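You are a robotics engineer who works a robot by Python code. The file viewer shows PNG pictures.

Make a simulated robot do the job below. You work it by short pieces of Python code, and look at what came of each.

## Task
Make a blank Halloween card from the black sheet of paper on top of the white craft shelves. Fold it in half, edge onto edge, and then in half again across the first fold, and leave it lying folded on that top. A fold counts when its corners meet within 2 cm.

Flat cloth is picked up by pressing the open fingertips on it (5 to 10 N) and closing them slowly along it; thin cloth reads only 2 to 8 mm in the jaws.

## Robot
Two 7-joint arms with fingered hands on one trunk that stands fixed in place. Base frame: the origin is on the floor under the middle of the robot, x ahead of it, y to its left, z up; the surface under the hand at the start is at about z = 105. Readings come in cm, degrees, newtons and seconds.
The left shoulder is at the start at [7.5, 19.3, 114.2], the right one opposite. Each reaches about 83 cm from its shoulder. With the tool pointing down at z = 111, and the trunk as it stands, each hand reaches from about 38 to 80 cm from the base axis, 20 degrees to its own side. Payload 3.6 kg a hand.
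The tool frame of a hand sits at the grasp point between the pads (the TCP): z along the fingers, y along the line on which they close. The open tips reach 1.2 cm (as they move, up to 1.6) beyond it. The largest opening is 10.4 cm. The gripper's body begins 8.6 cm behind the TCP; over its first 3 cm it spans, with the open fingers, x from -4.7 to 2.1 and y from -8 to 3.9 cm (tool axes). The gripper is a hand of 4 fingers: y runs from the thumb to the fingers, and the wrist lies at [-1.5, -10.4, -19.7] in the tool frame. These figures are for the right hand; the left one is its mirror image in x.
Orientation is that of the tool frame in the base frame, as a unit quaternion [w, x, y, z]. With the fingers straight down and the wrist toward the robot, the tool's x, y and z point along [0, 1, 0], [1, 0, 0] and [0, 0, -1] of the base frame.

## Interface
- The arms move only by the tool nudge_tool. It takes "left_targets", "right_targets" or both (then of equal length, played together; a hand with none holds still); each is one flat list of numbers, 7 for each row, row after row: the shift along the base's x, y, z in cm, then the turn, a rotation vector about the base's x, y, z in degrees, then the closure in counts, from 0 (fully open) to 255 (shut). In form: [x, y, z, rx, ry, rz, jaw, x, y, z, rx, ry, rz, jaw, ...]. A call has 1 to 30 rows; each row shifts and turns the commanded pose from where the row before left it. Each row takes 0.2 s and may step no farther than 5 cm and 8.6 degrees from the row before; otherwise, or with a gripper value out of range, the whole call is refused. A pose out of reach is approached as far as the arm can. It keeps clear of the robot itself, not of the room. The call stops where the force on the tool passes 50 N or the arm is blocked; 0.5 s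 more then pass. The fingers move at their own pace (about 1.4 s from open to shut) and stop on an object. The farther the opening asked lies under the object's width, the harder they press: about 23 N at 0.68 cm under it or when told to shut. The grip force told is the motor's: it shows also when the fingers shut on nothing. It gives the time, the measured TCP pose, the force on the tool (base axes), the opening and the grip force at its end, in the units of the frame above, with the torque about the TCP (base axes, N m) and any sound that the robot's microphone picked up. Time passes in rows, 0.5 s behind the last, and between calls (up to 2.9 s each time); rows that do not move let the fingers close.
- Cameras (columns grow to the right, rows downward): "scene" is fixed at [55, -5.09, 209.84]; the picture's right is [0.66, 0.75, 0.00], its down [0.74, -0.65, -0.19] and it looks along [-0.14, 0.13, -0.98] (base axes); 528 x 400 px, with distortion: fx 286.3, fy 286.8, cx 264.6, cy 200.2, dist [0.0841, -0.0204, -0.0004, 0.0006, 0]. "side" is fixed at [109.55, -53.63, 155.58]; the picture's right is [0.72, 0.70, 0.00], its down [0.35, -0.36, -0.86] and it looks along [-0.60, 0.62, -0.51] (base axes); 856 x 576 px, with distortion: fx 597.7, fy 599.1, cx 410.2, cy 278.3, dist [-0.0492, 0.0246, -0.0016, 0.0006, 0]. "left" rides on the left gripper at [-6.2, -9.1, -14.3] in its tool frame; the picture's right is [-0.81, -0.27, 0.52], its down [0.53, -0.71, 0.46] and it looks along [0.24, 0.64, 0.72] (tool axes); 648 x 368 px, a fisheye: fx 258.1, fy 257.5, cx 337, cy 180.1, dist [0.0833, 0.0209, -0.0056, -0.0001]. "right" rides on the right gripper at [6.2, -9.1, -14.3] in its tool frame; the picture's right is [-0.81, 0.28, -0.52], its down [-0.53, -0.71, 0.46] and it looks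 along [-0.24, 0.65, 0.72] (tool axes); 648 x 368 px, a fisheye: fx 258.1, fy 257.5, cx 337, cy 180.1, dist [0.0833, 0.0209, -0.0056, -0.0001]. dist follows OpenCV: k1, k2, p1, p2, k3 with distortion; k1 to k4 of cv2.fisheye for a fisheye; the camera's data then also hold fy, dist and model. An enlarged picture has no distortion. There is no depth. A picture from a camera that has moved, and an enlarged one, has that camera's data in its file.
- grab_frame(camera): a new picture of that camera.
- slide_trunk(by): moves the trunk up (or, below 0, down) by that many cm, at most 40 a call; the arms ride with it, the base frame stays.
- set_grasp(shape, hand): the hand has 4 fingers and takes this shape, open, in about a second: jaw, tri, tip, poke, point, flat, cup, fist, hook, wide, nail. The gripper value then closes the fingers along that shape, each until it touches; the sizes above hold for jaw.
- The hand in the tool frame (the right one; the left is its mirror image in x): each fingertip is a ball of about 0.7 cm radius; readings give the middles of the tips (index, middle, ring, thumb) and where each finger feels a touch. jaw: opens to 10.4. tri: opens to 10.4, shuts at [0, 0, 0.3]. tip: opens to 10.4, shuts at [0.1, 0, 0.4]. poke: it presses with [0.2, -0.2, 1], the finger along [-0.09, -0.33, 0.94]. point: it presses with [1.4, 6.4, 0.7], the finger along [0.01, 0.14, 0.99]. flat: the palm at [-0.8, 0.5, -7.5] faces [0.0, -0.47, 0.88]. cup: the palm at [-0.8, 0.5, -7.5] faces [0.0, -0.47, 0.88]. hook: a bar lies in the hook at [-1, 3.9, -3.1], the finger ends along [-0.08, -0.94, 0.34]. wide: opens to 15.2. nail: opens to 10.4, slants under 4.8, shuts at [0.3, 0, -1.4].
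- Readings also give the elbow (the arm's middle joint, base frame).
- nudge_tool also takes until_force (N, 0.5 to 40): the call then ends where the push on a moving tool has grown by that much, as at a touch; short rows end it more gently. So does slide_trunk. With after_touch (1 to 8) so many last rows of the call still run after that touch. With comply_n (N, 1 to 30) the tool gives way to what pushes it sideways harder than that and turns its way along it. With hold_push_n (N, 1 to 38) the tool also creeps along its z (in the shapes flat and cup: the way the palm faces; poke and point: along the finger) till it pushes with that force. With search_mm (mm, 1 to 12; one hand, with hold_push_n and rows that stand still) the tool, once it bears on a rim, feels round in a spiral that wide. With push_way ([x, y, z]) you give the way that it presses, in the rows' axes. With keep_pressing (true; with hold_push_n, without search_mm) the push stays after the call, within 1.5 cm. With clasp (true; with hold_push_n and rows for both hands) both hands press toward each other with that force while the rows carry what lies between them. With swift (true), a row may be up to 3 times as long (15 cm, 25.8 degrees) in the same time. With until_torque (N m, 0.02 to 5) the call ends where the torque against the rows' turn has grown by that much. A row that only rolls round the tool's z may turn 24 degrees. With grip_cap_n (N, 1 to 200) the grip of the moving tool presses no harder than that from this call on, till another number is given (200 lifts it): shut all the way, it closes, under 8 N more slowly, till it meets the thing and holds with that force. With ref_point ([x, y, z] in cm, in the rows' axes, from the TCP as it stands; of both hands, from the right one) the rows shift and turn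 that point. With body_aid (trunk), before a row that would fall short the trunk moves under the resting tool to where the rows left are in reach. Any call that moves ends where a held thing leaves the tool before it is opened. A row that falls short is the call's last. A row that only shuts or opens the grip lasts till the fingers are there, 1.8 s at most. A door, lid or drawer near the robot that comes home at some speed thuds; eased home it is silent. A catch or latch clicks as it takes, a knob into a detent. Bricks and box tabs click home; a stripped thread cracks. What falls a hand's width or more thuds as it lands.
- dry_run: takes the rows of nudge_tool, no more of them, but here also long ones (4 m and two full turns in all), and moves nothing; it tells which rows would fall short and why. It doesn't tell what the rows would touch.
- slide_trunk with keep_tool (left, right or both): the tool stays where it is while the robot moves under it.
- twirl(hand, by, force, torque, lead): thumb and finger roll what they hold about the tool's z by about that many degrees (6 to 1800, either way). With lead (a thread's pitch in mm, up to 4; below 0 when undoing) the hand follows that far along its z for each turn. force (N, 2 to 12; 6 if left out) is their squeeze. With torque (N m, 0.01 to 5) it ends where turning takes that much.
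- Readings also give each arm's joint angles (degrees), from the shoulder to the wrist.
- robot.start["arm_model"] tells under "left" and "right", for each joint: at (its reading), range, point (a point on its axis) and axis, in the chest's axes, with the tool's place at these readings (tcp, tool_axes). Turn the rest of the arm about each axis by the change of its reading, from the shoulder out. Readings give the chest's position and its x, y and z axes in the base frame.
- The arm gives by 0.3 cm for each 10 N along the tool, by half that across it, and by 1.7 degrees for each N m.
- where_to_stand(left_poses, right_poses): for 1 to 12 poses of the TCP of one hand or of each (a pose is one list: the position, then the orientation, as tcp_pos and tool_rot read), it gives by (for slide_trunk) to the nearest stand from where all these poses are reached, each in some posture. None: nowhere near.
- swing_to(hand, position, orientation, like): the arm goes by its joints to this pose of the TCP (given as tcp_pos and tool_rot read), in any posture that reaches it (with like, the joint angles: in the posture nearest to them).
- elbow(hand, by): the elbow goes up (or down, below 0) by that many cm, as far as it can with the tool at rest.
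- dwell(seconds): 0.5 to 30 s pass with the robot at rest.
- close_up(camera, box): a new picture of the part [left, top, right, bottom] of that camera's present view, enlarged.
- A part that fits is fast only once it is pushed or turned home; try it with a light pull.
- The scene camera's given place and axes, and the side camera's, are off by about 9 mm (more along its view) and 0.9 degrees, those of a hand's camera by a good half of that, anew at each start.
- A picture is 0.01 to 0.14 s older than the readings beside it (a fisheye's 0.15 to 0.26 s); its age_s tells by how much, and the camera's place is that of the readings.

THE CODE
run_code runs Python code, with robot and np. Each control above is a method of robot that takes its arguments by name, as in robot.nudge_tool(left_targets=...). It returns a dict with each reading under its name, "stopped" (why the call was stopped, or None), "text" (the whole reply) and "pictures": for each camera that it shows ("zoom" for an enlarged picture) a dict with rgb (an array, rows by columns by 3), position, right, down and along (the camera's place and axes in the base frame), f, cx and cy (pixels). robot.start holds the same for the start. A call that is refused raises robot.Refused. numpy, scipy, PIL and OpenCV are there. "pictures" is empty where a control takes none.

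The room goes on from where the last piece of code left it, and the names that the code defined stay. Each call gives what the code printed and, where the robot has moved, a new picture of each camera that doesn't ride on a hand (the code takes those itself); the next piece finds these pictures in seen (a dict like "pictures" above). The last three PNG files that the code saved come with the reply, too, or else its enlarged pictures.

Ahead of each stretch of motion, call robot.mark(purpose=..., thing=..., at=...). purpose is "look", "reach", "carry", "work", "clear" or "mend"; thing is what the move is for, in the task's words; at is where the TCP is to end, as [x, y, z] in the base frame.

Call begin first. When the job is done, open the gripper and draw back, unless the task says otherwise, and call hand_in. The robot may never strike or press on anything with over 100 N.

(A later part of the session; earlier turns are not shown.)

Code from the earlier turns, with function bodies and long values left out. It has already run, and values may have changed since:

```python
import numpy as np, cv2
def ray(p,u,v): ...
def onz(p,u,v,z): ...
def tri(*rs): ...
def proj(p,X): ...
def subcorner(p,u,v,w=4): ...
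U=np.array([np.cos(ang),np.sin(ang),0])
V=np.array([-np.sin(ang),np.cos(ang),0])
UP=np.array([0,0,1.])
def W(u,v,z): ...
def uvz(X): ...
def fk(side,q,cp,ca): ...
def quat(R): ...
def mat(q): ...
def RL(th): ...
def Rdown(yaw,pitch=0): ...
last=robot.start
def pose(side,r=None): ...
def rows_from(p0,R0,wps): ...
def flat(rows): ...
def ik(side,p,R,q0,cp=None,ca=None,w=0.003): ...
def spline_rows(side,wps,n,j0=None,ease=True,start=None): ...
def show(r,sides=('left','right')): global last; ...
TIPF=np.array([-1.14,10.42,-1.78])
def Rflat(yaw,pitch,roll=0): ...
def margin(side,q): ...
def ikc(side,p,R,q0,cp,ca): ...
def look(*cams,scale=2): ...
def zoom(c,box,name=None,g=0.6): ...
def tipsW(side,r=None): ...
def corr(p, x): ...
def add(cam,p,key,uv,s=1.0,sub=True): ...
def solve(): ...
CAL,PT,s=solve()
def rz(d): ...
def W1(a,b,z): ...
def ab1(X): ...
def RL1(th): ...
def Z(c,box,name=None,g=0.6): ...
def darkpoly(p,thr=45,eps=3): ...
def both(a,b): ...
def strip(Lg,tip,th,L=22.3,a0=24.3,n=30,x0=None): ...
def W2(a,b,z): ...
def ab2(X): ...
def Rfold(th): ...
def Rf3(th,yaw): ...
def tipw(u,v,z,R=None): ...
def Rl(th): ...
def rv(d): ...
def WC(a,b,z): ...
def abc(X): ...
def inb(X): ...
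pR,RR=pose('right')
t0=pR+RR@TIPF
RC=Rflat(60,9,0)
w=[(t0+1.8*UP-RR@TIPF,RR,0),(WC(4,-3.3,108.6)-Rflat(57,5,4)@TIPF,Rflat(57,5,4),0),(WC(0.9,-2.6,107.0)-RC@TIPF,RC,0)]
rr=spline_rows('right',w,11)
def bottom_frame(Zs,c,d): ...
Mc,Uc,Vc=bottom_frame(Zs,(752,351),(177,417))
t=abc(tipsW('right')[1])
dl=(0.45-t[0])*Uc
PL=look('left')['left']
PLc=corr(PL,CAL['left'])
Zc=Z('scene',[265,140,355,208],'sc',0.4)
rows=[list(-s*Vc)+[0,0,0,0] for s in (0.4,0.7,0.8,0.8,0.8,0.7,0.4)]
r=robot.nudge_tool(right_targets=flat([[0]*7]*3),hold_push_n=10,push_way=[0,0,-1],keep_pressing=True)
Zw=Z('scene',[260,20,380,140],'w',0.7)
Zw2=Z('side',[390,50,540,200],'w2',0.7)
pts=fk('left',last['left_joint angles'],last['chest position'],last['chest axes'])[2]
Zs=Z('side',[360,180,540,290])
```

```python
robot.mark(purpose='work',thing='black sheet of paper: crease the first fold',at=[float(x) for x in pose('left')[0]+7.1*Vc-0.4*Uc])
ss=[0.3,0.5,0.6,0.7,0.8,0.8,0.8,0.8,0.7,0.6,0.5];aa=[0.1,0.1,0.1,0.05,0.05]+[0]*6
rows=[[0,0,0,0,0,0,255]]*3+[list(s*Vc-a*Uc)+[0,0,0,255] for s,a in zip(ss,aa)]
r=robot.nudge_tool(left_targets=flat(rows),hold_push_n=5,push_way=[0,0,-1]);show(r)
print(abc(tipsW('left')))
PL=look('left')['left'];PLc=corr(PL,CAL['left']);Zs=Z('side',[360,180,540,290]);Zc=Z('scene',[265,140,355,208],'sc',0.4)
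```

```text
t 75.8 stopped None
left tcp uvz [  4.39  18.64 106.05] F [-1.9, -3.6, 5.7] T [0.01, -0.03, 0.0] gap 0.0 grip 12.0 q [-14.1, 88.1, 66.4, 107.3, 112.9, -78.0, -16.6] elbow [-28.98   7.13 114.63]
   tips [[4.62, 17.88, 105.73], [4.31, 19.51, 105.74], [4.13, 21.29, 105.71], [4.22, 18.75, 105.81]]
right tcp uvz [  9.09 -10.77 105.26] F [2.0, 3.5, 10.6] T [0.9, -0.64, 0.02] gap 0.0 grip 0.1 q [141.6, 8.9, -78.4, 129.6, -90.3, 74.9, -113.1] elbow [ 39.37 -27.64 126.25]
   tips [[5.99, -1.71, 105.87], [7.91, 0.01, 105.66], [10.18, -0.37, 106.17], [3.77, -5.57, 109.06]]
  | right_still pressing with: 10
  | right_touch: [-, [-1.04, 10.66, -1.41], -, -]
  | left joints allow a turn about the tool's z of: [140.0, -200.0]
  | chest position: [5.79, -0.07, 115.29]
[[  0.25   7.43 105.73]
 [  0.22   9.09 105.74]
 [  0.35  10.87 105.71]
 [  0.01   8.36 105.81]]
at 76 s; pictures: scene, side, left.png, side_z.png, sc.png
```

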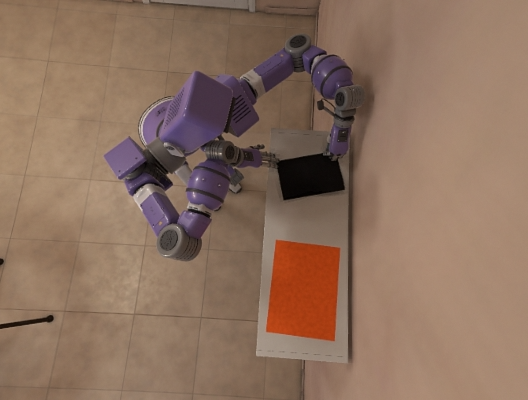

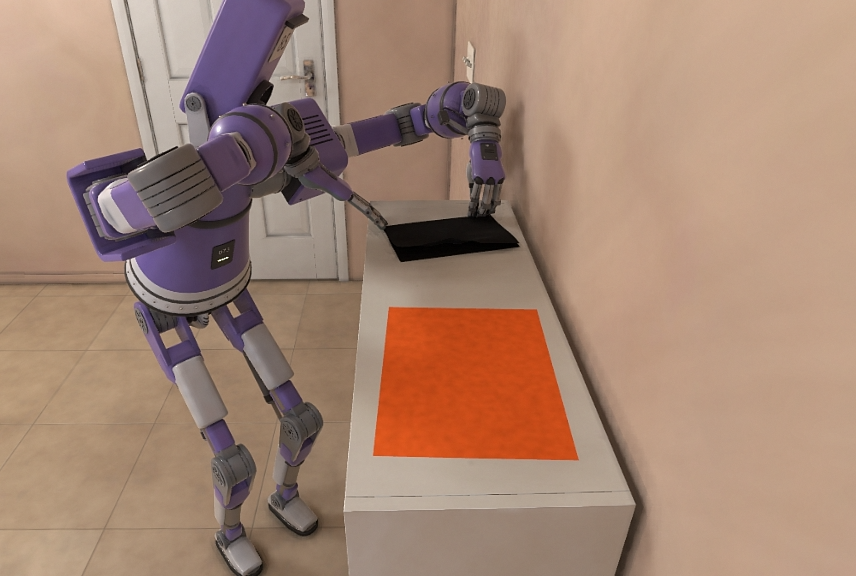

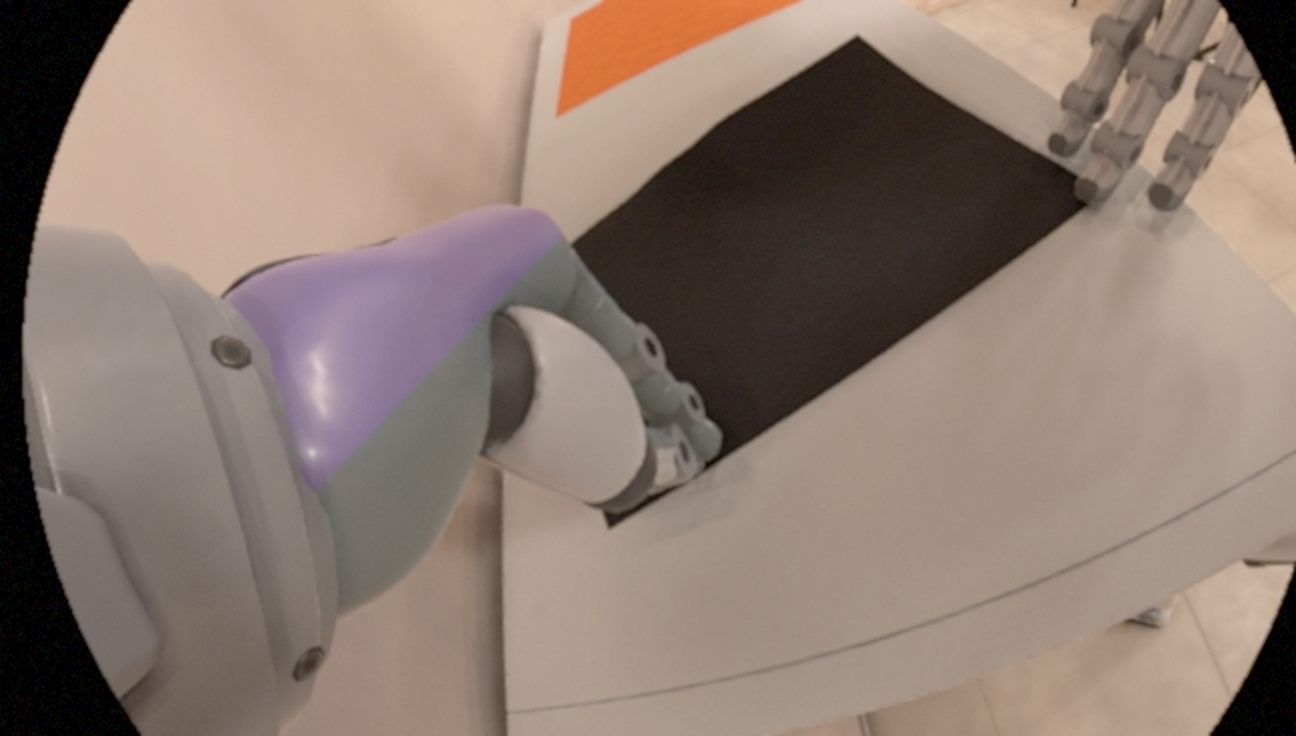

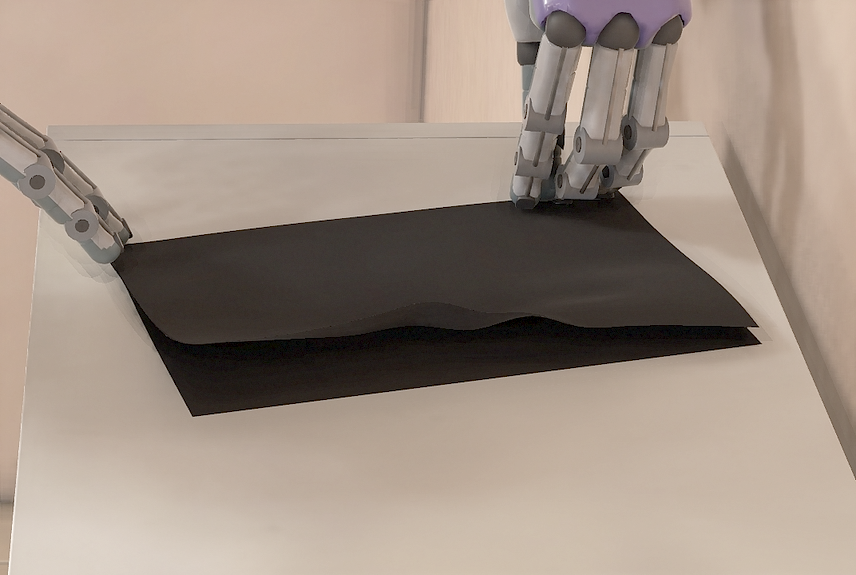

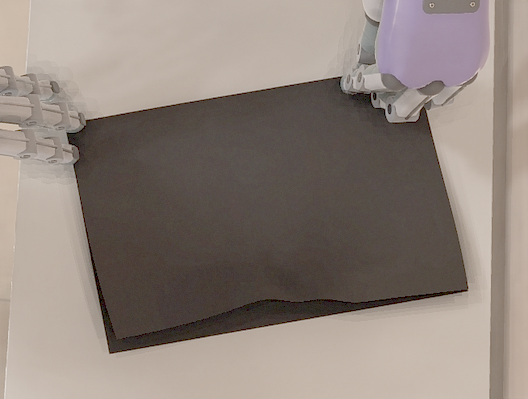

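```python
Mc,Uc,Vc=bottom_frame(Zs,(762,344),(192,416))
yawU=-42.7
Ra=Rdown(yawU-28)
pa=WC(6.6,0.3,110.8)
pL,RLc=pose('left');pR,RR=pose('right')
wl=[(pL+2.2*UP,RLc,255),(WC(3,5.5,111.8),Rdown(yawU-6),140),(pa,Ra,0)]
wr=[(pR+2.0*UP,RR,0),(pR+4*UP+2.5*U+0.8*V,RR,0)]
lr=spline_rows('left',wl,13,j0=255);rr=spline_rows('right',wr,8)+[[0]*7]*5
# later turn, to test
cen0=WC(7.65,0,0);cen1=W(2.65,12.1,0);dy=178.2-np.degrees(np.arctan2(Vc@V,Vc@U));print('turn',dy,'centre',uvz(cen0))
pg=WC(6.6,0.3,106.1)
tw=[(pg,Ra,0)]+[(cen0+(cen1-cen0)*s+rz(dy*s)@(pg-cen0),rz(dy*s)@Ra,0) for s in (0.25,0.5,0.75,1)]
d=robot.dry_run(left_targets=flat(lr+rows_from(pa,Ra,tw)),right_targets=flat(rr+[[0]*7]*5));print(d['text'])
if d['text'].startswith('every row'):
    robot.mark(purpose='reach',thing='folded black sheet',at=[float(x) for x in pg])
    r=robot.nudge_tool(left_targets=flat(lr),right_targets=flat(rr));show(r)
    PR=look('right')['right'];Zs=Z('side',[360,180,540,290]);Zc=Z('scene',[265,140,355,208],'sc',0.4)
```

```text
C [ 18.16  24.92 105.02] D [ 22.67   2.46 105.02] yaw vs U 11.362321956274496
turn 76.83767804372549 centre [12.92 12.18  0.  ]
every row is in reach
left fingertips at the last pose, as now bent (base frame): [[35.6, 31.5, 105.5], [35.2, 33.2, 105.7], [35.0, 34.9, 105.9], [35.2, 32.4, 105.7]]
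right fingertips at the last pose, as now bent (base frame): [[31.6, 19.2, 109.0], [34.1, 19.0, 108.7], [35.6, 17.2, 109.2], [27.4, 17.9, 112.3]]
t 79.5 stopped None
left tcp uvz [ 11.89  12.32 110.63] F [0.0, 0.0, 0.5] T [0.02, -0.01, 0.02] gap 9.55 grip 0.0 q [-15.0, 106.1, 66.9, 104.7, 129.8, -77.9, -38.5] elbow [-22.69  10.28 121.42]
   tips [[16.9, 9.04, 110.24], [17.7, 10.54, 110.2], [18.54, 12.05, 110.47], [6.66, 15.04, 110.55]]
right tcp uvz [ 11.63 -10.2  108.76] F [-0.9, 1.3, 0.7] T [0.0, 0.03, 0.01] gap 0.0 grip 0.1 q [142.3, 12.2, -74.4, 123.9, -82.4, 79.0, -122.5] elbow [ 40.41 -29.41 126.57]
   tips [[8.45, -1.1, 109.1], [10.3, 0.5, 108.74], [12.73, 0.22, 109.25], [6.31, -4.85, 112.33]]
  | left joints allow a turn about the tool's z of: [120.0, -200.0]
  | right joints allow a turn about the tool's z of: [0.0, -40.0]
  | chest position: [5.8, 0.04, 115.28]
at 82 s; pictures: scene, side, right.png, side_z.png, sc.png
```

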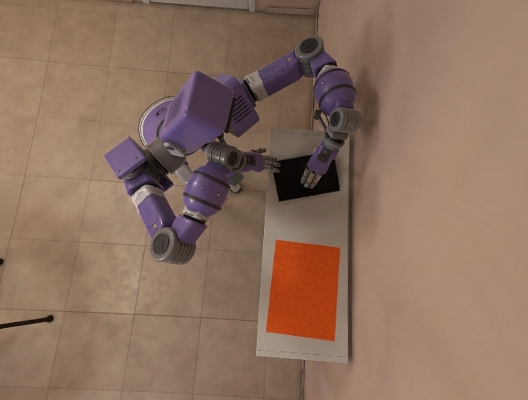

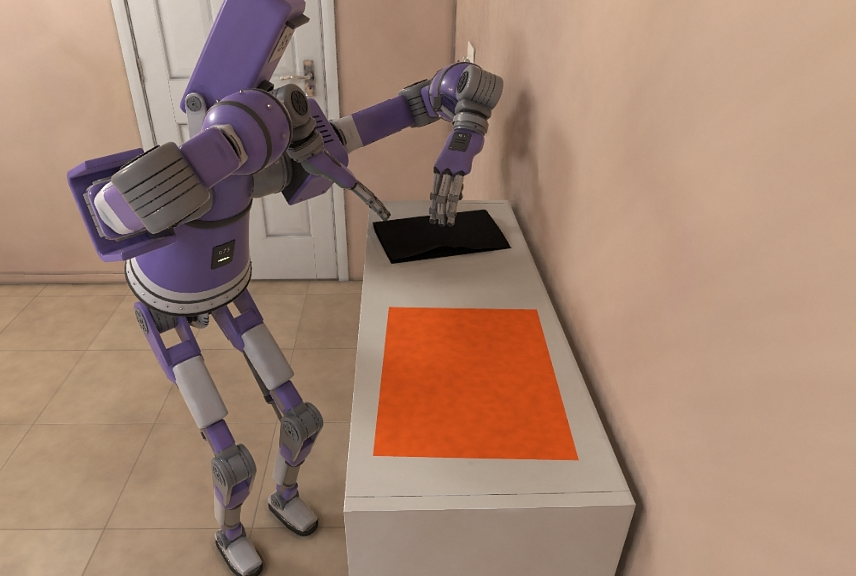

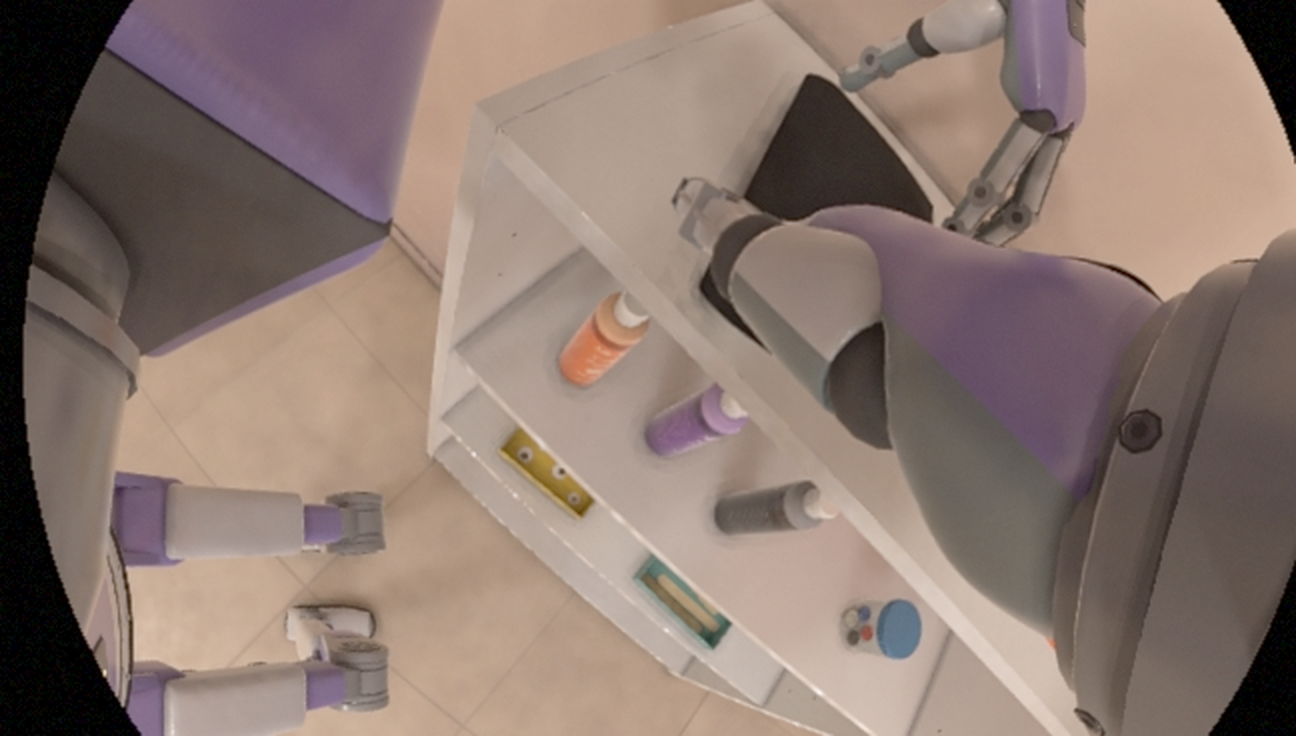

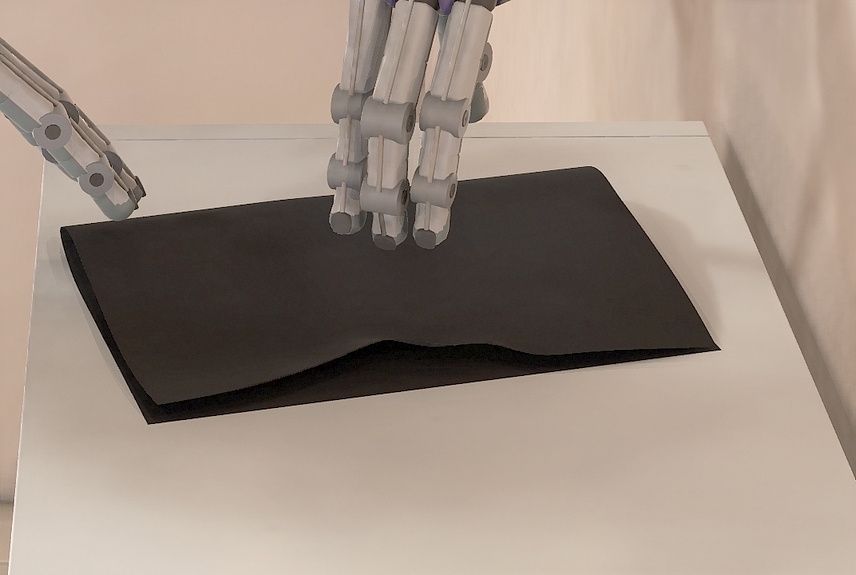

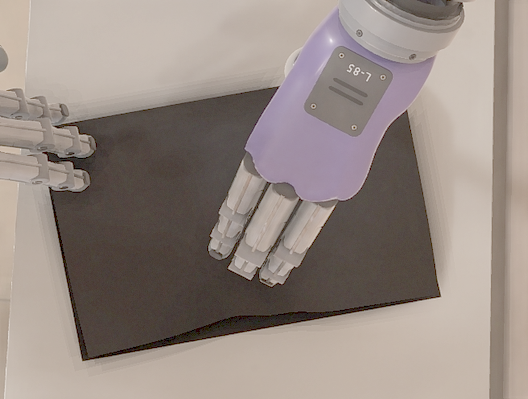

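```python
PL=look('left')['left'];PLc=corr(PL,CAL['left']);PRc=corr(PR,CAL['right'])
Mc,Uc,Vc=bottom_frame(Zs,(720,349),(149,424))
print('A',abc(tri(ray(Zc,89,357),ray(Zs,159,404))[0]),'D',abc(tri(ray(Zc,82,360),ray(Zs,149,424))[0]))
print('front apex',abc(tri(ray(PRc,700/2,286/2),ray(Zs,61,229))[0]),'back apex',abc(tri(ray(PRc,806/2,74/2),ray(Zs,590,167))[0]))
print('wave',abc(tri(ray(Zc,237,316),ray(Zs,388,340))[0]))
Z('side',[362,212,412,276],'s1',0.45);Z('side',[462,200,522,256],'s2',0.45)
print(abc(tipsW('left')))
```

```text
C [ 18.59  23.24 105.02] D [ 23.17   0.78 105.02] yaw vs U 11.536172601821473
A [ 15.31 -11.01 105.82] D [ 15.28 -11.41 105.02]
front apex [  0.66 -11.5  106.42] back apex [  0.58  11.67 106.41]
wave [ 14.52  -1.78 106.85]
[[ 10.81  -2.11 110.24]
 [ 11.89  -0.8  110.2 ]
 [ 13.02   0.51 110.47]
 [  1.98   5.81 110.55]]
at 86 s; pictures: left.png, s1.png, s2.png
```

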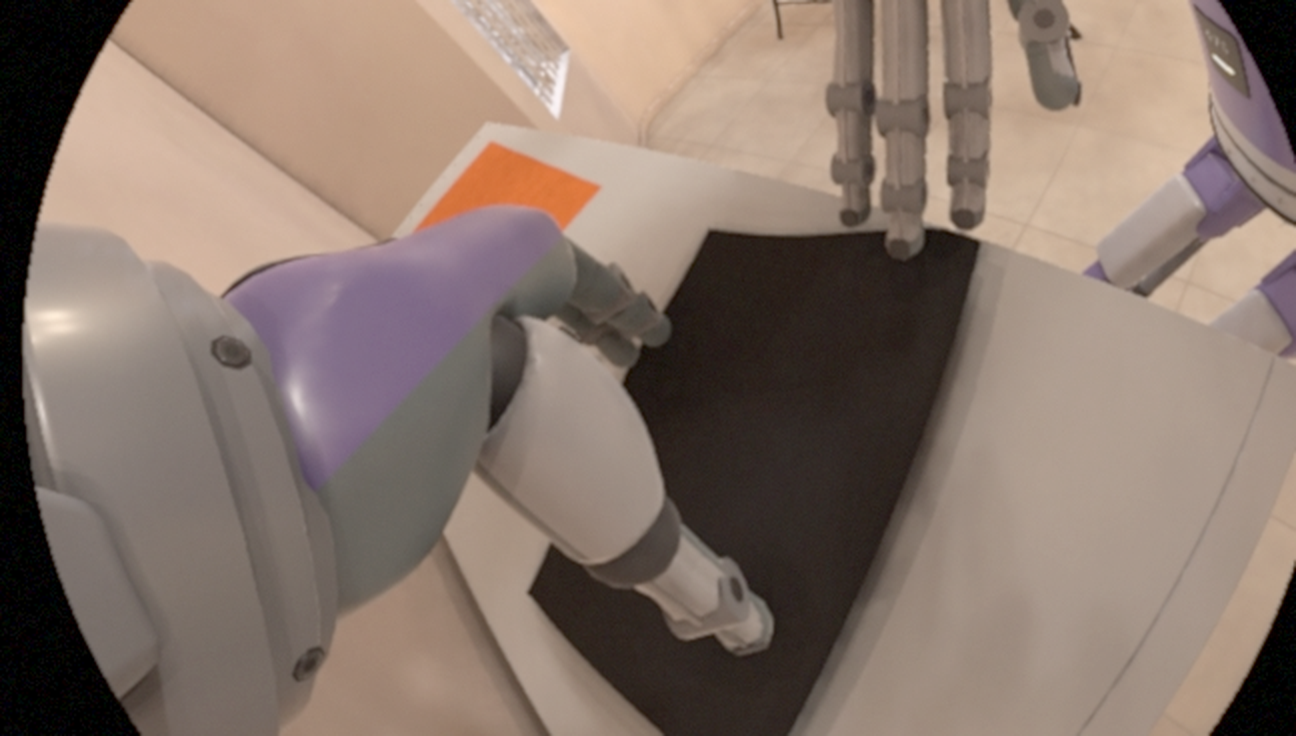

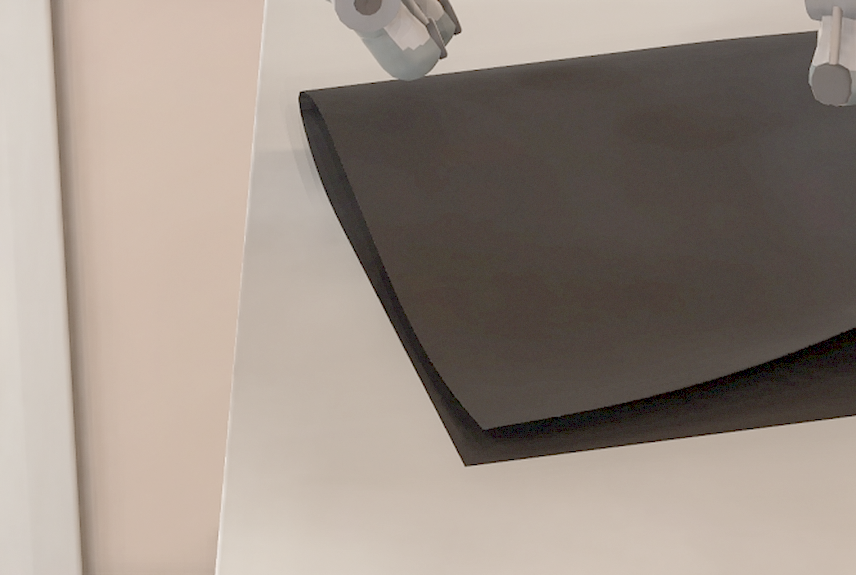

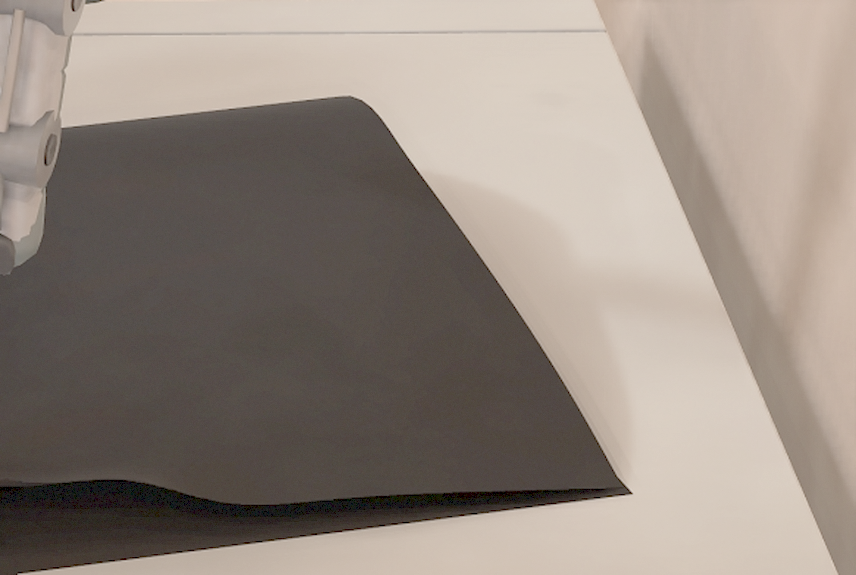

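```python
S1=Z('side',[362,212,412,276],'s1',0.45)
def onplane(p,u,v,P0,n):
    o,d=ray(p,u,v); return o+d*((P0-o)@n)/(d@n)
P0=WC(0,-11.45,0)
print('bottom',[abc(onplane(S1,u,v,P0,Vc)).round(2).tolist() for u,v in [(465,466),(410,357),(360,258),(335,212),(318,172),(305,130),(300,105),(300,92)]])
ZL=Z('left',[335,90,515,200],'lz',0.45)
ZR=Z('right',[340,20,480,190],'rz',0.45)
print('top edge from left cam',[abc(onplane(PLc,u/2,v/2,P0,Vc)).round(2).tolist() for u,v in [(709,231),(760,235),(810,235),(860,232),(930,228),(955,230),(970,236),(980,242)]])
```

```text
bottom [[15.26, -11.45, 105.01], [10.55, -11.45, 105.01], [5.96, -11.45, 105.02], [3.52, -11.45, 104.93], [1.84, -11.45, 105.09], [0.58, -11.45, 105.51], [0.12, -11.45, 105.91], [0.17, -11.45, 106.24]]
top edge from left cam [[15.72, -11.45, 105.0], [12.03, -11.45, 105.0], [8.71, -11.45, 105.39], [5.75, -11.45, 106.02], [2.2, -11.45, 106.82], [1.09, -11.45, 106.86], [0.47, -11.45, 106.57], [0.06, -11.45, 106.24]]
at 90 s; pictures: s1.png, lz.png, rz.png
```

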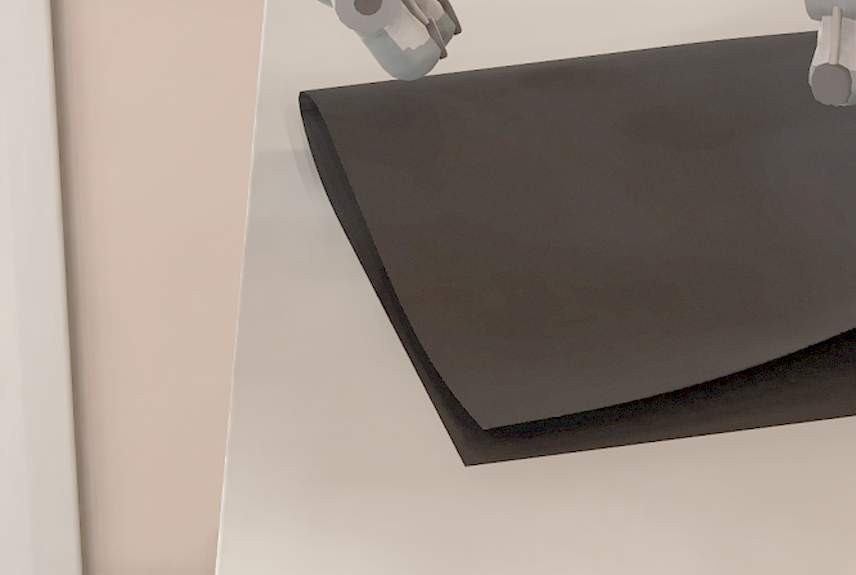

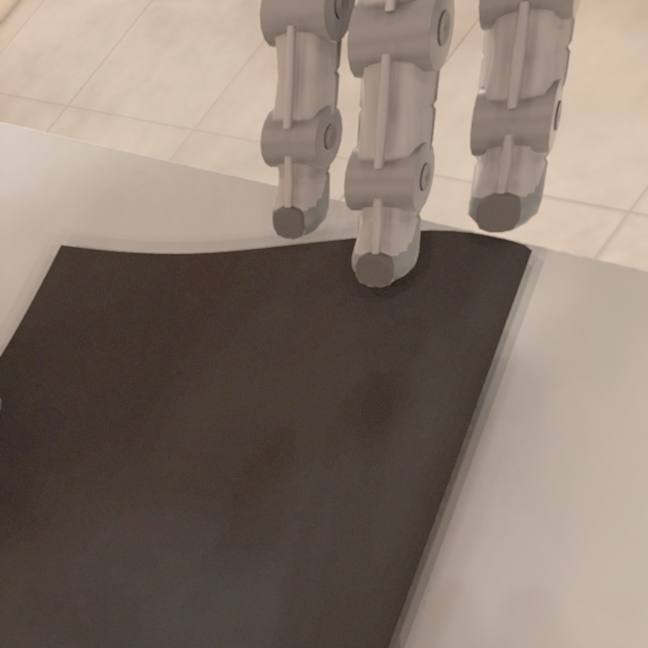

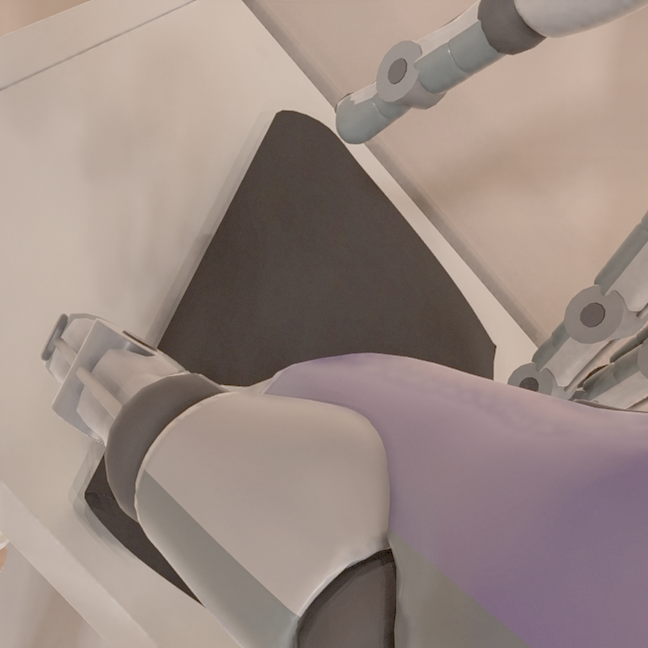

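```python
pL,RLc=pose('left');pR,RR=pose('right')
RC=Rflat(60,17,0)
pg=WC(7.0,0.0,107.0)
lr=spline_rows('left',[(pg+1.5*UP,Ra,0),(pg,Ra,0)],9,j0=0)
wr=[(WC(1.0,-4,109.3)-Rflat(60,13,0)@TIPF,Rflat(60,13,0),0),(WC(0.9,0.5,108.6)-RC@TIPF,RC,0)]
rr=spline_rows('right',wr,9)
d=robot.dry_run(left_targets=flat(lr),right_targets=flat(rr));print(d['text'])
print('left cam',uvz(pg+Ra@np.array([-6.2,-9.1,-14.3])),'right wrist',uvz(wr[-1][0]+RC@np.array([-1.5,-10.4,-19.7])),'right knuckles',uvz(wr[-1][0]+RC@np.array([0,3,-8.6])),'right cam',uvz(wr[-1][0]+RC@np.array([6.2,-9.1,-14.3])))
```

```text
every row is in reach
left fingertips at the last pose, as now bent (base frame): [[43.8, 18.8, 106.7], [45.4, 19.4, 106.6], [47.1, 19.8, 106.9], [40.5, 30.3, 106.9]]
right fingertips at the last pose, as now bent (base frame): [[35.1, 28.6, 109.2], [37.5, 28.5, 108.7], [39.1, 26.7, 109.4], [31.1, 27.6, 112.7]]
left cam [  1.8    9.15 121.3 ] right wrist [ 10.25  -4.61 131.82] right knuckles [  6.68   4.39 117.29] right cam [  2.81  -6.63 126.28]
at 93 s; pictures: scene, side
```

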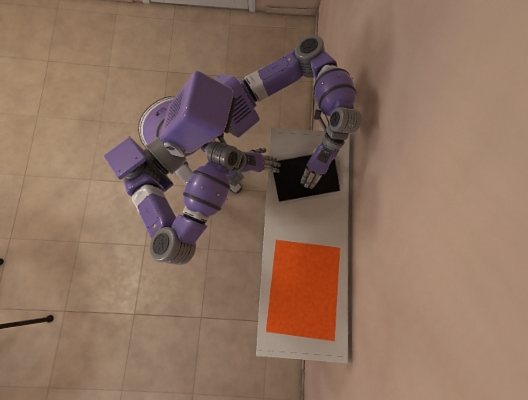

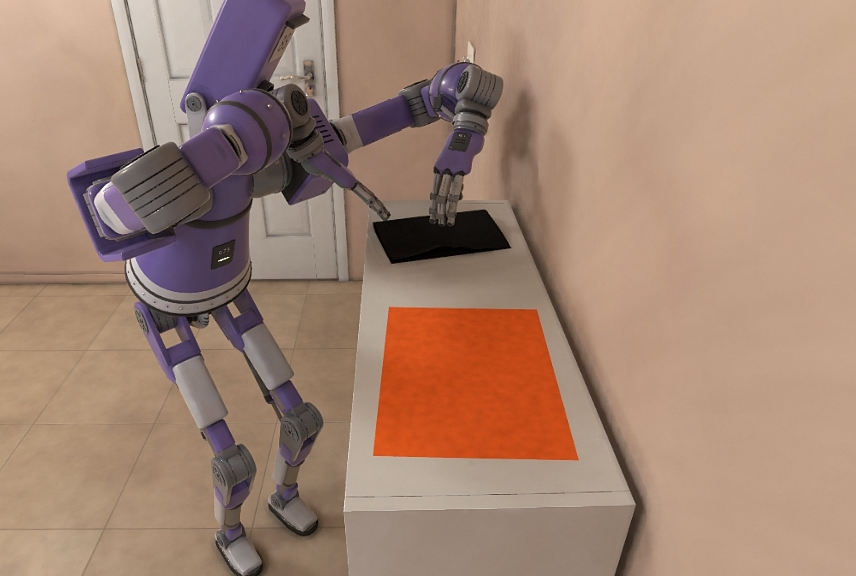

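```python
wr=[(WC(1.0,-4.5,109.2)-Rflat(60,13,0)@TIPF,Rflat(60,13,0),0),(WC(0.9,-0.3,108.2)-RC@TIPF,RC,0)]
rr=spline_rows('right',wr,9)
robot.mark(purpose='work',thing='folded black sheet: hold it and sharpen the first crease',at=[float(x) for x in WC(7,0,106.05)])
r=robot.nudge_tool(left_targets=flat(lr),right_targets=flat(rr));show(r)
r=robot.nudge_tool(left_targets=flat([[0,0,-0.2,0,0,0,0]]*8),until_force=4);show(r,['left'])
r=robot.nudge_tool(left_targets=flat([[0]*7]*4),hold_push_n=16,push_way=[0,0,-1],keep_pressing=True);show(r,['left'])
PL=look('left')['left'];PLc=corr(PL,CAL['left']);Zs=Z('side',[360,180,540,290]);Zc=Z('scene',[265,140,355,208],'sc',0.4)
print(abc(tipsW('left')),abc(tipsW('right')))
```

```text
t 95.4 stopped None
left tcp uvz [ 12.55  10.22 107.03] F [0.0, -0.3, 0.1] T [-0.02, 0.0, -0.01] gap 9.55 grip 0.1 q [-19.2, 103.9, 67.4, 111.7, 126.5, -72.0, -36.6] elbow [-23.11  10.03 119.99]
   tips [[17.53, 6.89, 106.68], [18.34, 8.39, 106.64], [19.2, 9.89, 106.92], [7.27, 13.14, 106.99]]
right tcp uvz [  7.98  -1.72 109.68] F [0.0, -0.6, 0.7] T [0.05, 0.02, -0.01] gap 0.0 grip 0.0 q [147.9, -4.7, -81.1, 96.9, -75.9, 78.2, -134.7] elbow [ 33.   -23.4  128.97]
   tips [[4.76, 7.37, 108.91], [6.54, 8.91, 108.51], [8.95, 8.71, 109.12], [2.49, 3.9, 112.51]]
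  | left joints allow a turn about the tool's z of: [140.0, -80.0]
  | right joints allow a turn about the tool's z of: [20.0, -30.0]
  | chest position: [5.8, 0.07, 115.09]
t 97.6 stopped stopped in row 7 (left hand): the force on the tool changed by as much as was asked; the commanded pose now lies on the row's line, as far along as the tool got
left tcp uvz [ 12.7   10.18 106.17] F [0.7, 0.0, 2.1] T [-0.1, -0.08, 0.0] gap 9.56 grip 0.0 q [-19.8, 103.4, 66.6, 112.4, 126.0, -70.8, -37.2] elbow [-23.25  10.15 119.74]
   tips [[17.69, 6.87, 105.83], [18.5, 8.36, 105.8], [19.35, 9.86, 106.08], [7.42, 13.09, 106.11]]
  | left joints allow a turn about the tool's z of: [150.0, -80.0]
  | chest position: [5.78, 0.06, 115.09]
  | stopped in row 7 (left hand): the force on the tool changed by as much as was asked; the commanded pose now lies on the row's line, as far along as the tool got
t 99.2 stopped None
left tcp uvz [ 12.75  10.17 105.93] F [-1.6, 3.9, 15.4] T [-0.55, -0.3, 0.06] gap 9.32 grip 0.1 q [-20.0, 102.7, 66.4, 112.8, 125.9, -69.6, -37.8] elbow [-23.65   9.97 119.53]
   tips [[17.74, 6.86, 105.69], [18.52, 8.38, 105.69], [19.4, 9.86, 105.97], [7.47, 13.08, 105.77]]
  | left_mean force: [-0.22, 2.27, 11.65]
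  | left_still pressing with: 16
  | right_mean force: [-0.02, 0.19, -0.08]
  | left joints allow a turn about the tool's z of: [150.0, -80.0]
  | chest position: [5.55, -0.05, 115.09]
[[ 11.2   -4.42 105.69]
 [ 12.26  -3.08 105.69]
 [ 13.42  -1.81 105.97]
 [  2.38   3.73 105.77]] [[ -1.54  -1.37 108.96]
 [  0.49  -0.27 108.48]
 [  2.81  -0.94 109.09]
 [ -4.48  -4.36 112.48]]
at 102 s; pictures: scene, side, left.png, side_z.png, sc.png
```

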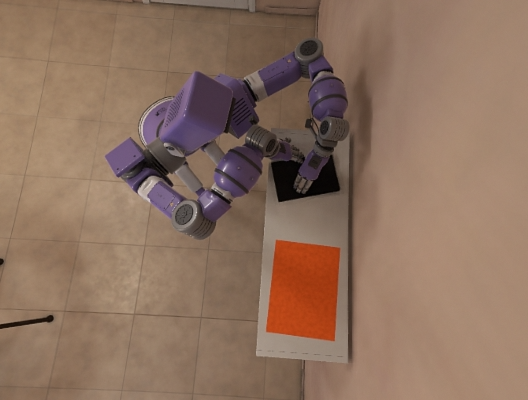

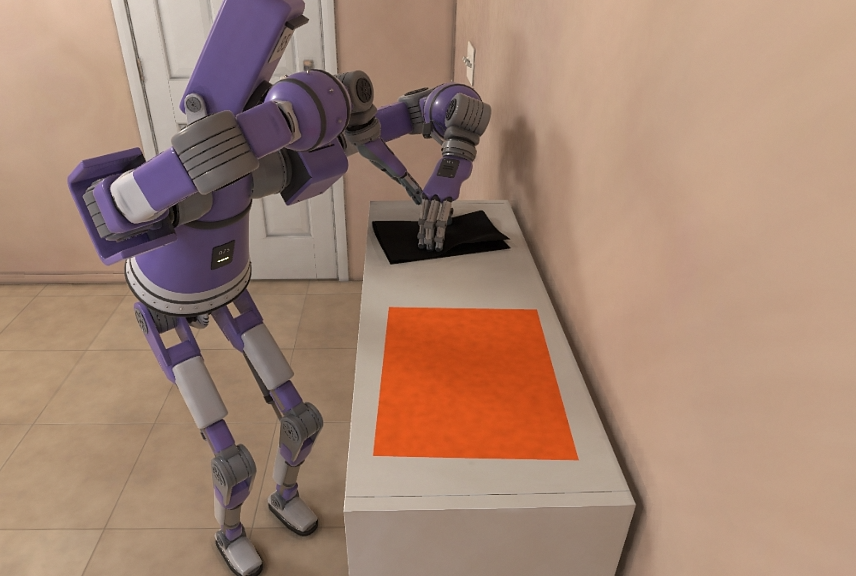

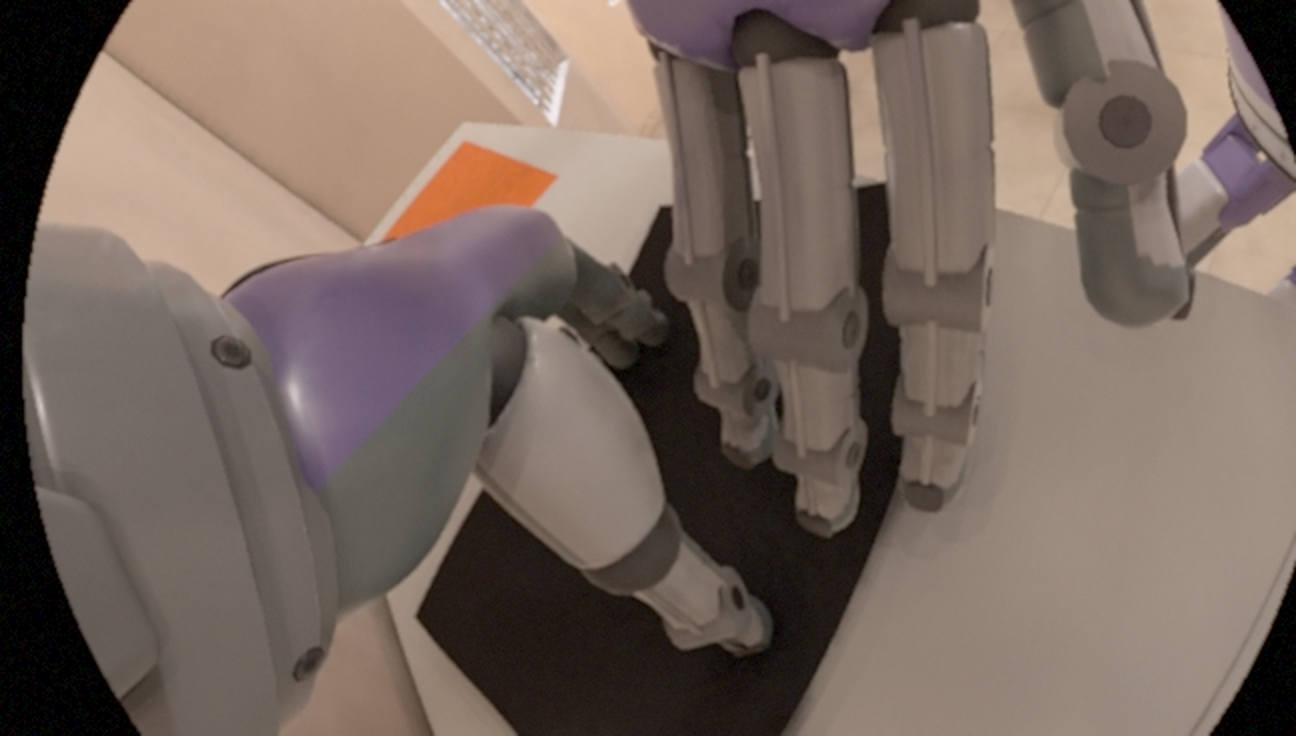

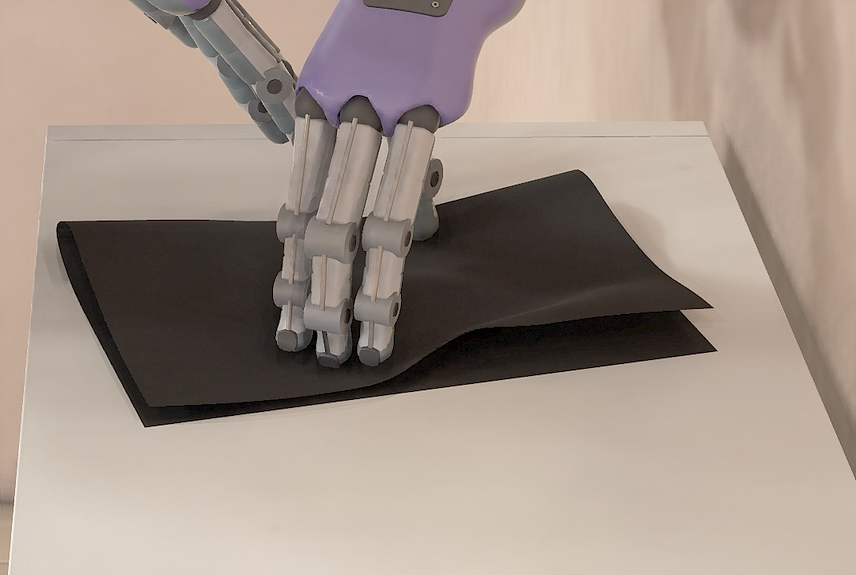

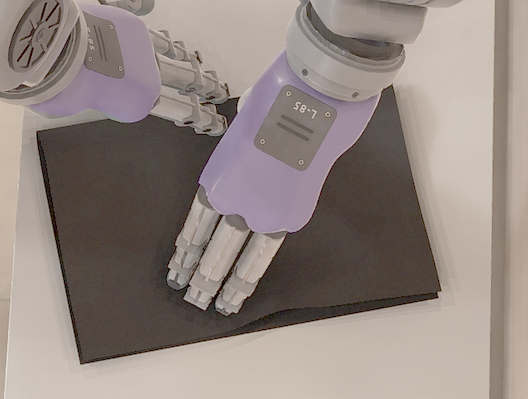

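```python
Mc,Uc,Vc=bottom_frame(Zs,(717,351),(146,427))
t=abc(tipsW('right')[1]);print(t,[abc(onz(PLc,u/2,v/2,105.5)) for u,v in [(895,485),(850,600),(800,712)]])
rows=[list((0.65-t[0])/4*Uc-0.5*UP)+[0,0,0,0]]*4+[list(-0.15*Uc-0.18*UP)+[0,0,0,0]]*3+[[0,0,-0.15,0,0,0,0]]*7
robot.mark(purpose='work',thing='folded black sheet: sharpen the first crease',at=[float(x) for x in WC(0.15,-11,105.7)-RC@TIPF])
r=robot.nudge_tool(right_targets=flat(rows),until_force=5);show(r,['right'])
print(abc(tipsW('right')))
PL=look('left')['left'];PLc=corr(PL,CAL['left']);ZL=Z('left',[370,220,490,340],'lz',0.45)
print(proj(ZL,tipsW('right')),proj(ZL,[WC(0,b,105.05) for b in (-2,0,2,4)]))
```

```text
C [ 18.66  23.07 105.02] D [ 23.39   0.66 105.02] yaw vs U 11.91630559699928
[  0.37   0.   108.48] [array([ -0.42,  -1.41, 105.5 ]), array([ -0.49,   2.  , 105.5 ]), array([ -0.58,   5.3 , 105.5 ])]
t 105.7 stopped stopped in row 12 (right hand): the force on the tool changed by as much as was asked; the commanded pose now lies on the row's line, as far along as the tool got
right tcp uvz [  7.77  -1.95 106.88] F [0.3, -0.1, 0.7] T [0.12, -0.07, 0.03] gap 0.0 grip 0.0 q [148.5, -4.2, -85.9, 100.2, -76.9, 72.4, -132.8] elbow [ 33.39 -23.48 129.26]
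   tips [[4.57, 7.04, 106.27], [6.34, 8.78, 105.73], [8.73, 8.49, 106.43], [2.28, 3.64, 109.78]]
  | left_still pressing with: 16
  | right joints allow a turn about the tool's z of: [50.0, -30.0]
  | chest position: [5.58, -0.1, 115.05]
  | stopped in row 12 (right hand): the force on the tool changed by as much as was asked; the commanded pose now lies on the row's line, as far along as the tool got
[[ -1.8   -1.33 106.27]
 [  0.29   0.01 105.73]
 [  2.57  -0.76 106.43]
 [ -4.74  -4.17 109.78]]
[[ 479.35  157.16]
 [ 266.46  203.92]
 [ 109.29   67.84]
 [ 963.31 -161.8 ]] [[356.6   79.28]
 [303.72 224.47]
 [247.07 380.01]
 [186.23 547.05]]
at 107 s; pictures: scene, side, left.png, lz.png
```

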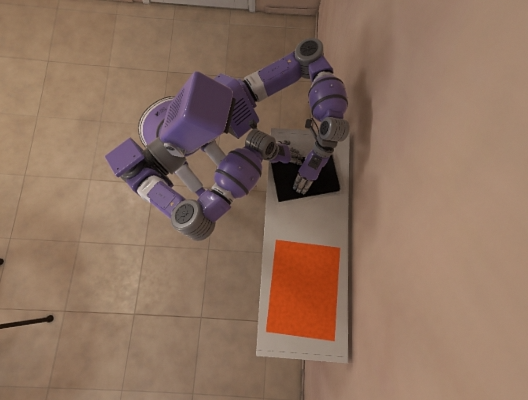

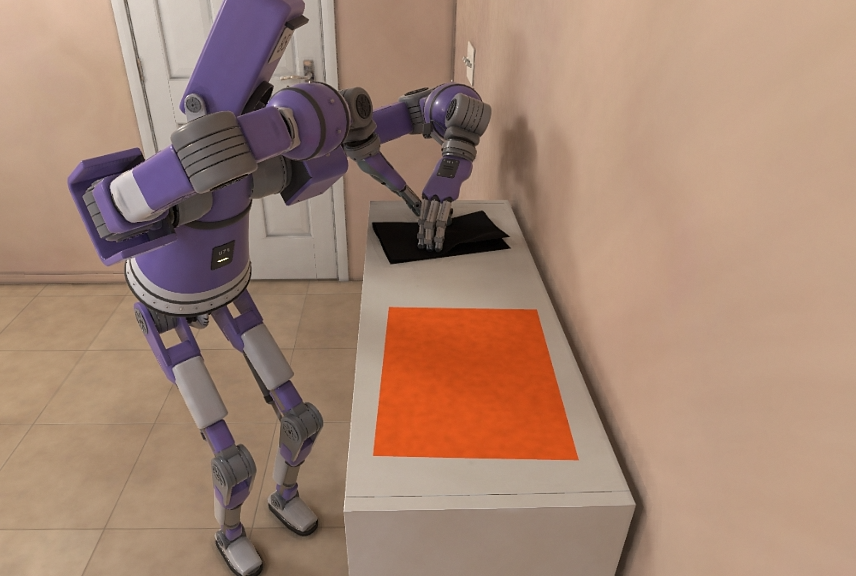

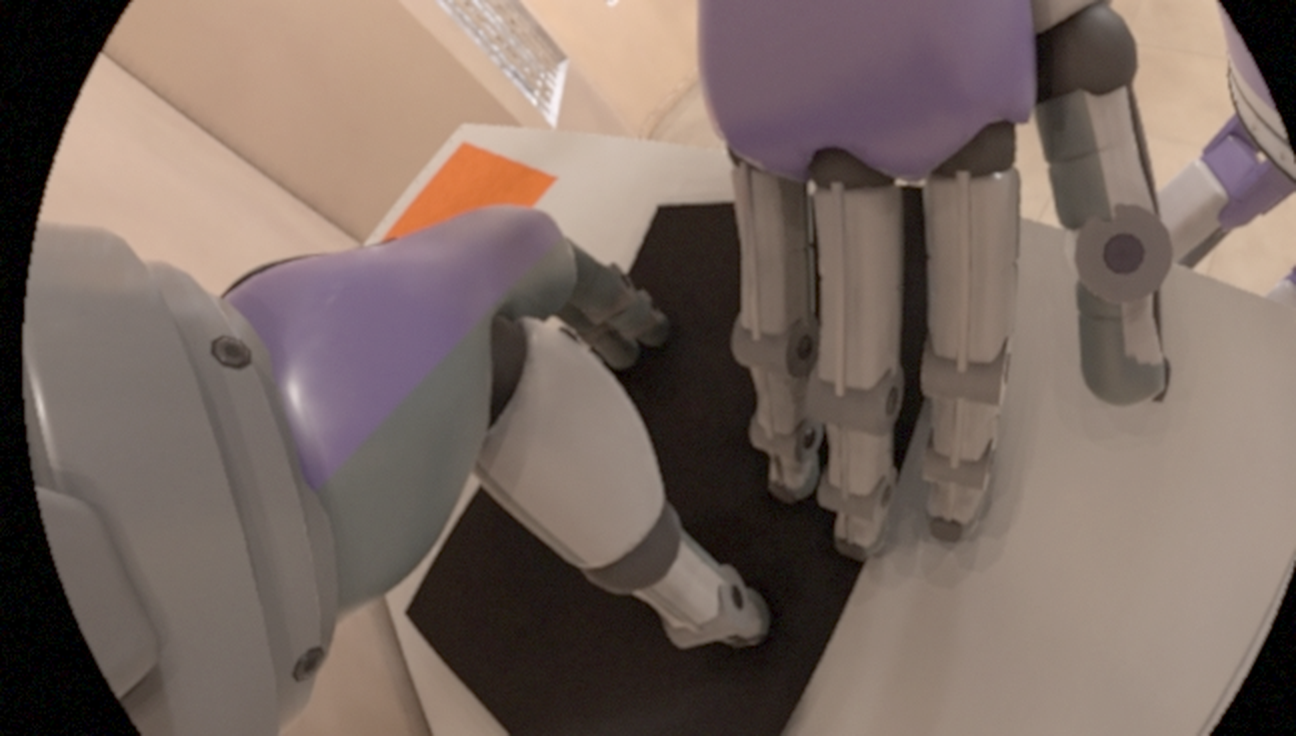

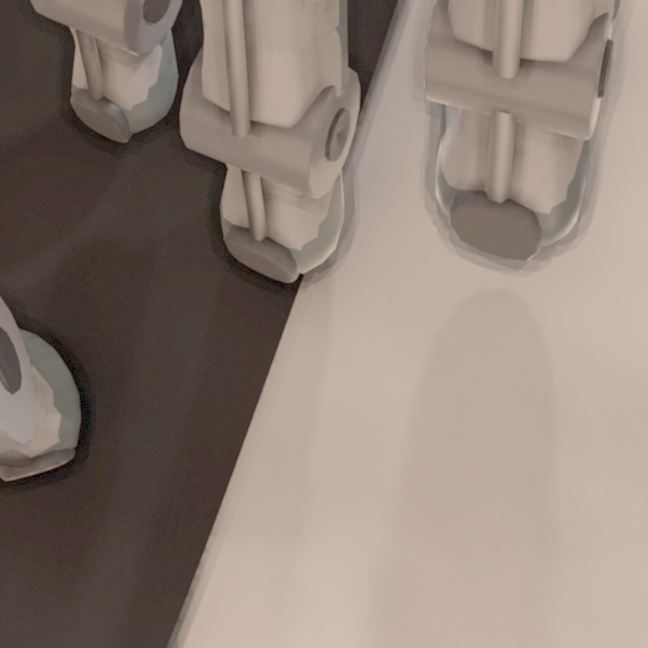

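```python
ss=[0.3,0.5,0.7,0.8,0.9,0.9,0.9,0.9,0.9,0.9,0.9,0.9,0.8,0.6,0.3]
rows=[list(-0.07*Uc)+[0,0,0,0]]*2+[[0]*7]*2+[list(-s*Vc)+[0,0,0,0] for s in ss]
d=robot.dry_run(right_targets=flat(rows+[[0,0,1,0,0,0,0]]+[list(1.5*UP+1.0*U)+[0,0,0,0]]*2));print(d['text'])
r=robot.nudge_tool(right_targets=flat(rows),hold_push_n=12,push_way=[0,0,-1]);show(r)
print(abc(tipsW('right')))
PL=look('left')['left'];ZL=Z('left',[400,70,520,190],'lz',0.45);Zs=Z('side',[360,180,540,290])
```

```text
right hand would fall short: row 21, 22 (row 21: the arm would meet the robot's body; short by 1.8 cm and 0.0 degrees; the last pose is in reach with the trunk moved by 5.0 cm; with body_aid the robot looks for a place from which the rows are in reach)
right fingertips at the last pose, as now bent (base frame): [[29.9, 16.7, 109.8], [32.6, 16.9, 109.6], [34.1, 15.2, 110.2], [26.1, 16.0, 113.6]]
t 114.1 stopped None
left tcp uvz [ 12.92  10.08 106.1 ] F [0.5, -2.7, 15.4] T [-0.37, -0.28, -0.15] gap 9.18 grip 0.1 q [-20.0, 103.0, 66.4, 112.8, 126.1, -69.6, -37.8] elbow [-23.49  10.02 119.31]
   tips [[17.9, 6.76, 105.85], [18.67, 8.26, 105.8], [19.57, 9.75, 106.12], [8.15, 12.9, 105.9]]
right tcp uvz [  9.88 -12.26 106.06] F [3.6, 5.8, 14.1] T [1.31, -0.88, 0.12] gap 0.0 grip 0.1 q [149.8, 10.9, -82.1, 127.7, -79.6, 70.4, -118.8] elbow [ 38.45 -29.66 129.96]
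   tips [[6.45, -2.99, 106.06], [8.44, -1.67, 105.37], [10.74, -1.76, 106.16], [4.41, -6.84, 109.3]]
  | left_still pressing with: 16
  | right_touch: [-, [-1.01, 10.59, -1.41], -, -]
  | right joints allow a turn about the tool's z of: [10.0, -50.0]
  | chest position: [5.57, -0.08, 115.05]
[[ -2.02 -11.52 106.06]
 [  0.19 -10.65 105.37]
 [  2.42 -11.21 106.16]
 [ -4.82 -14.87 109.3 ]]
at 117 s; pictures: scene, side, left.png, lz.png, side_z.png
```

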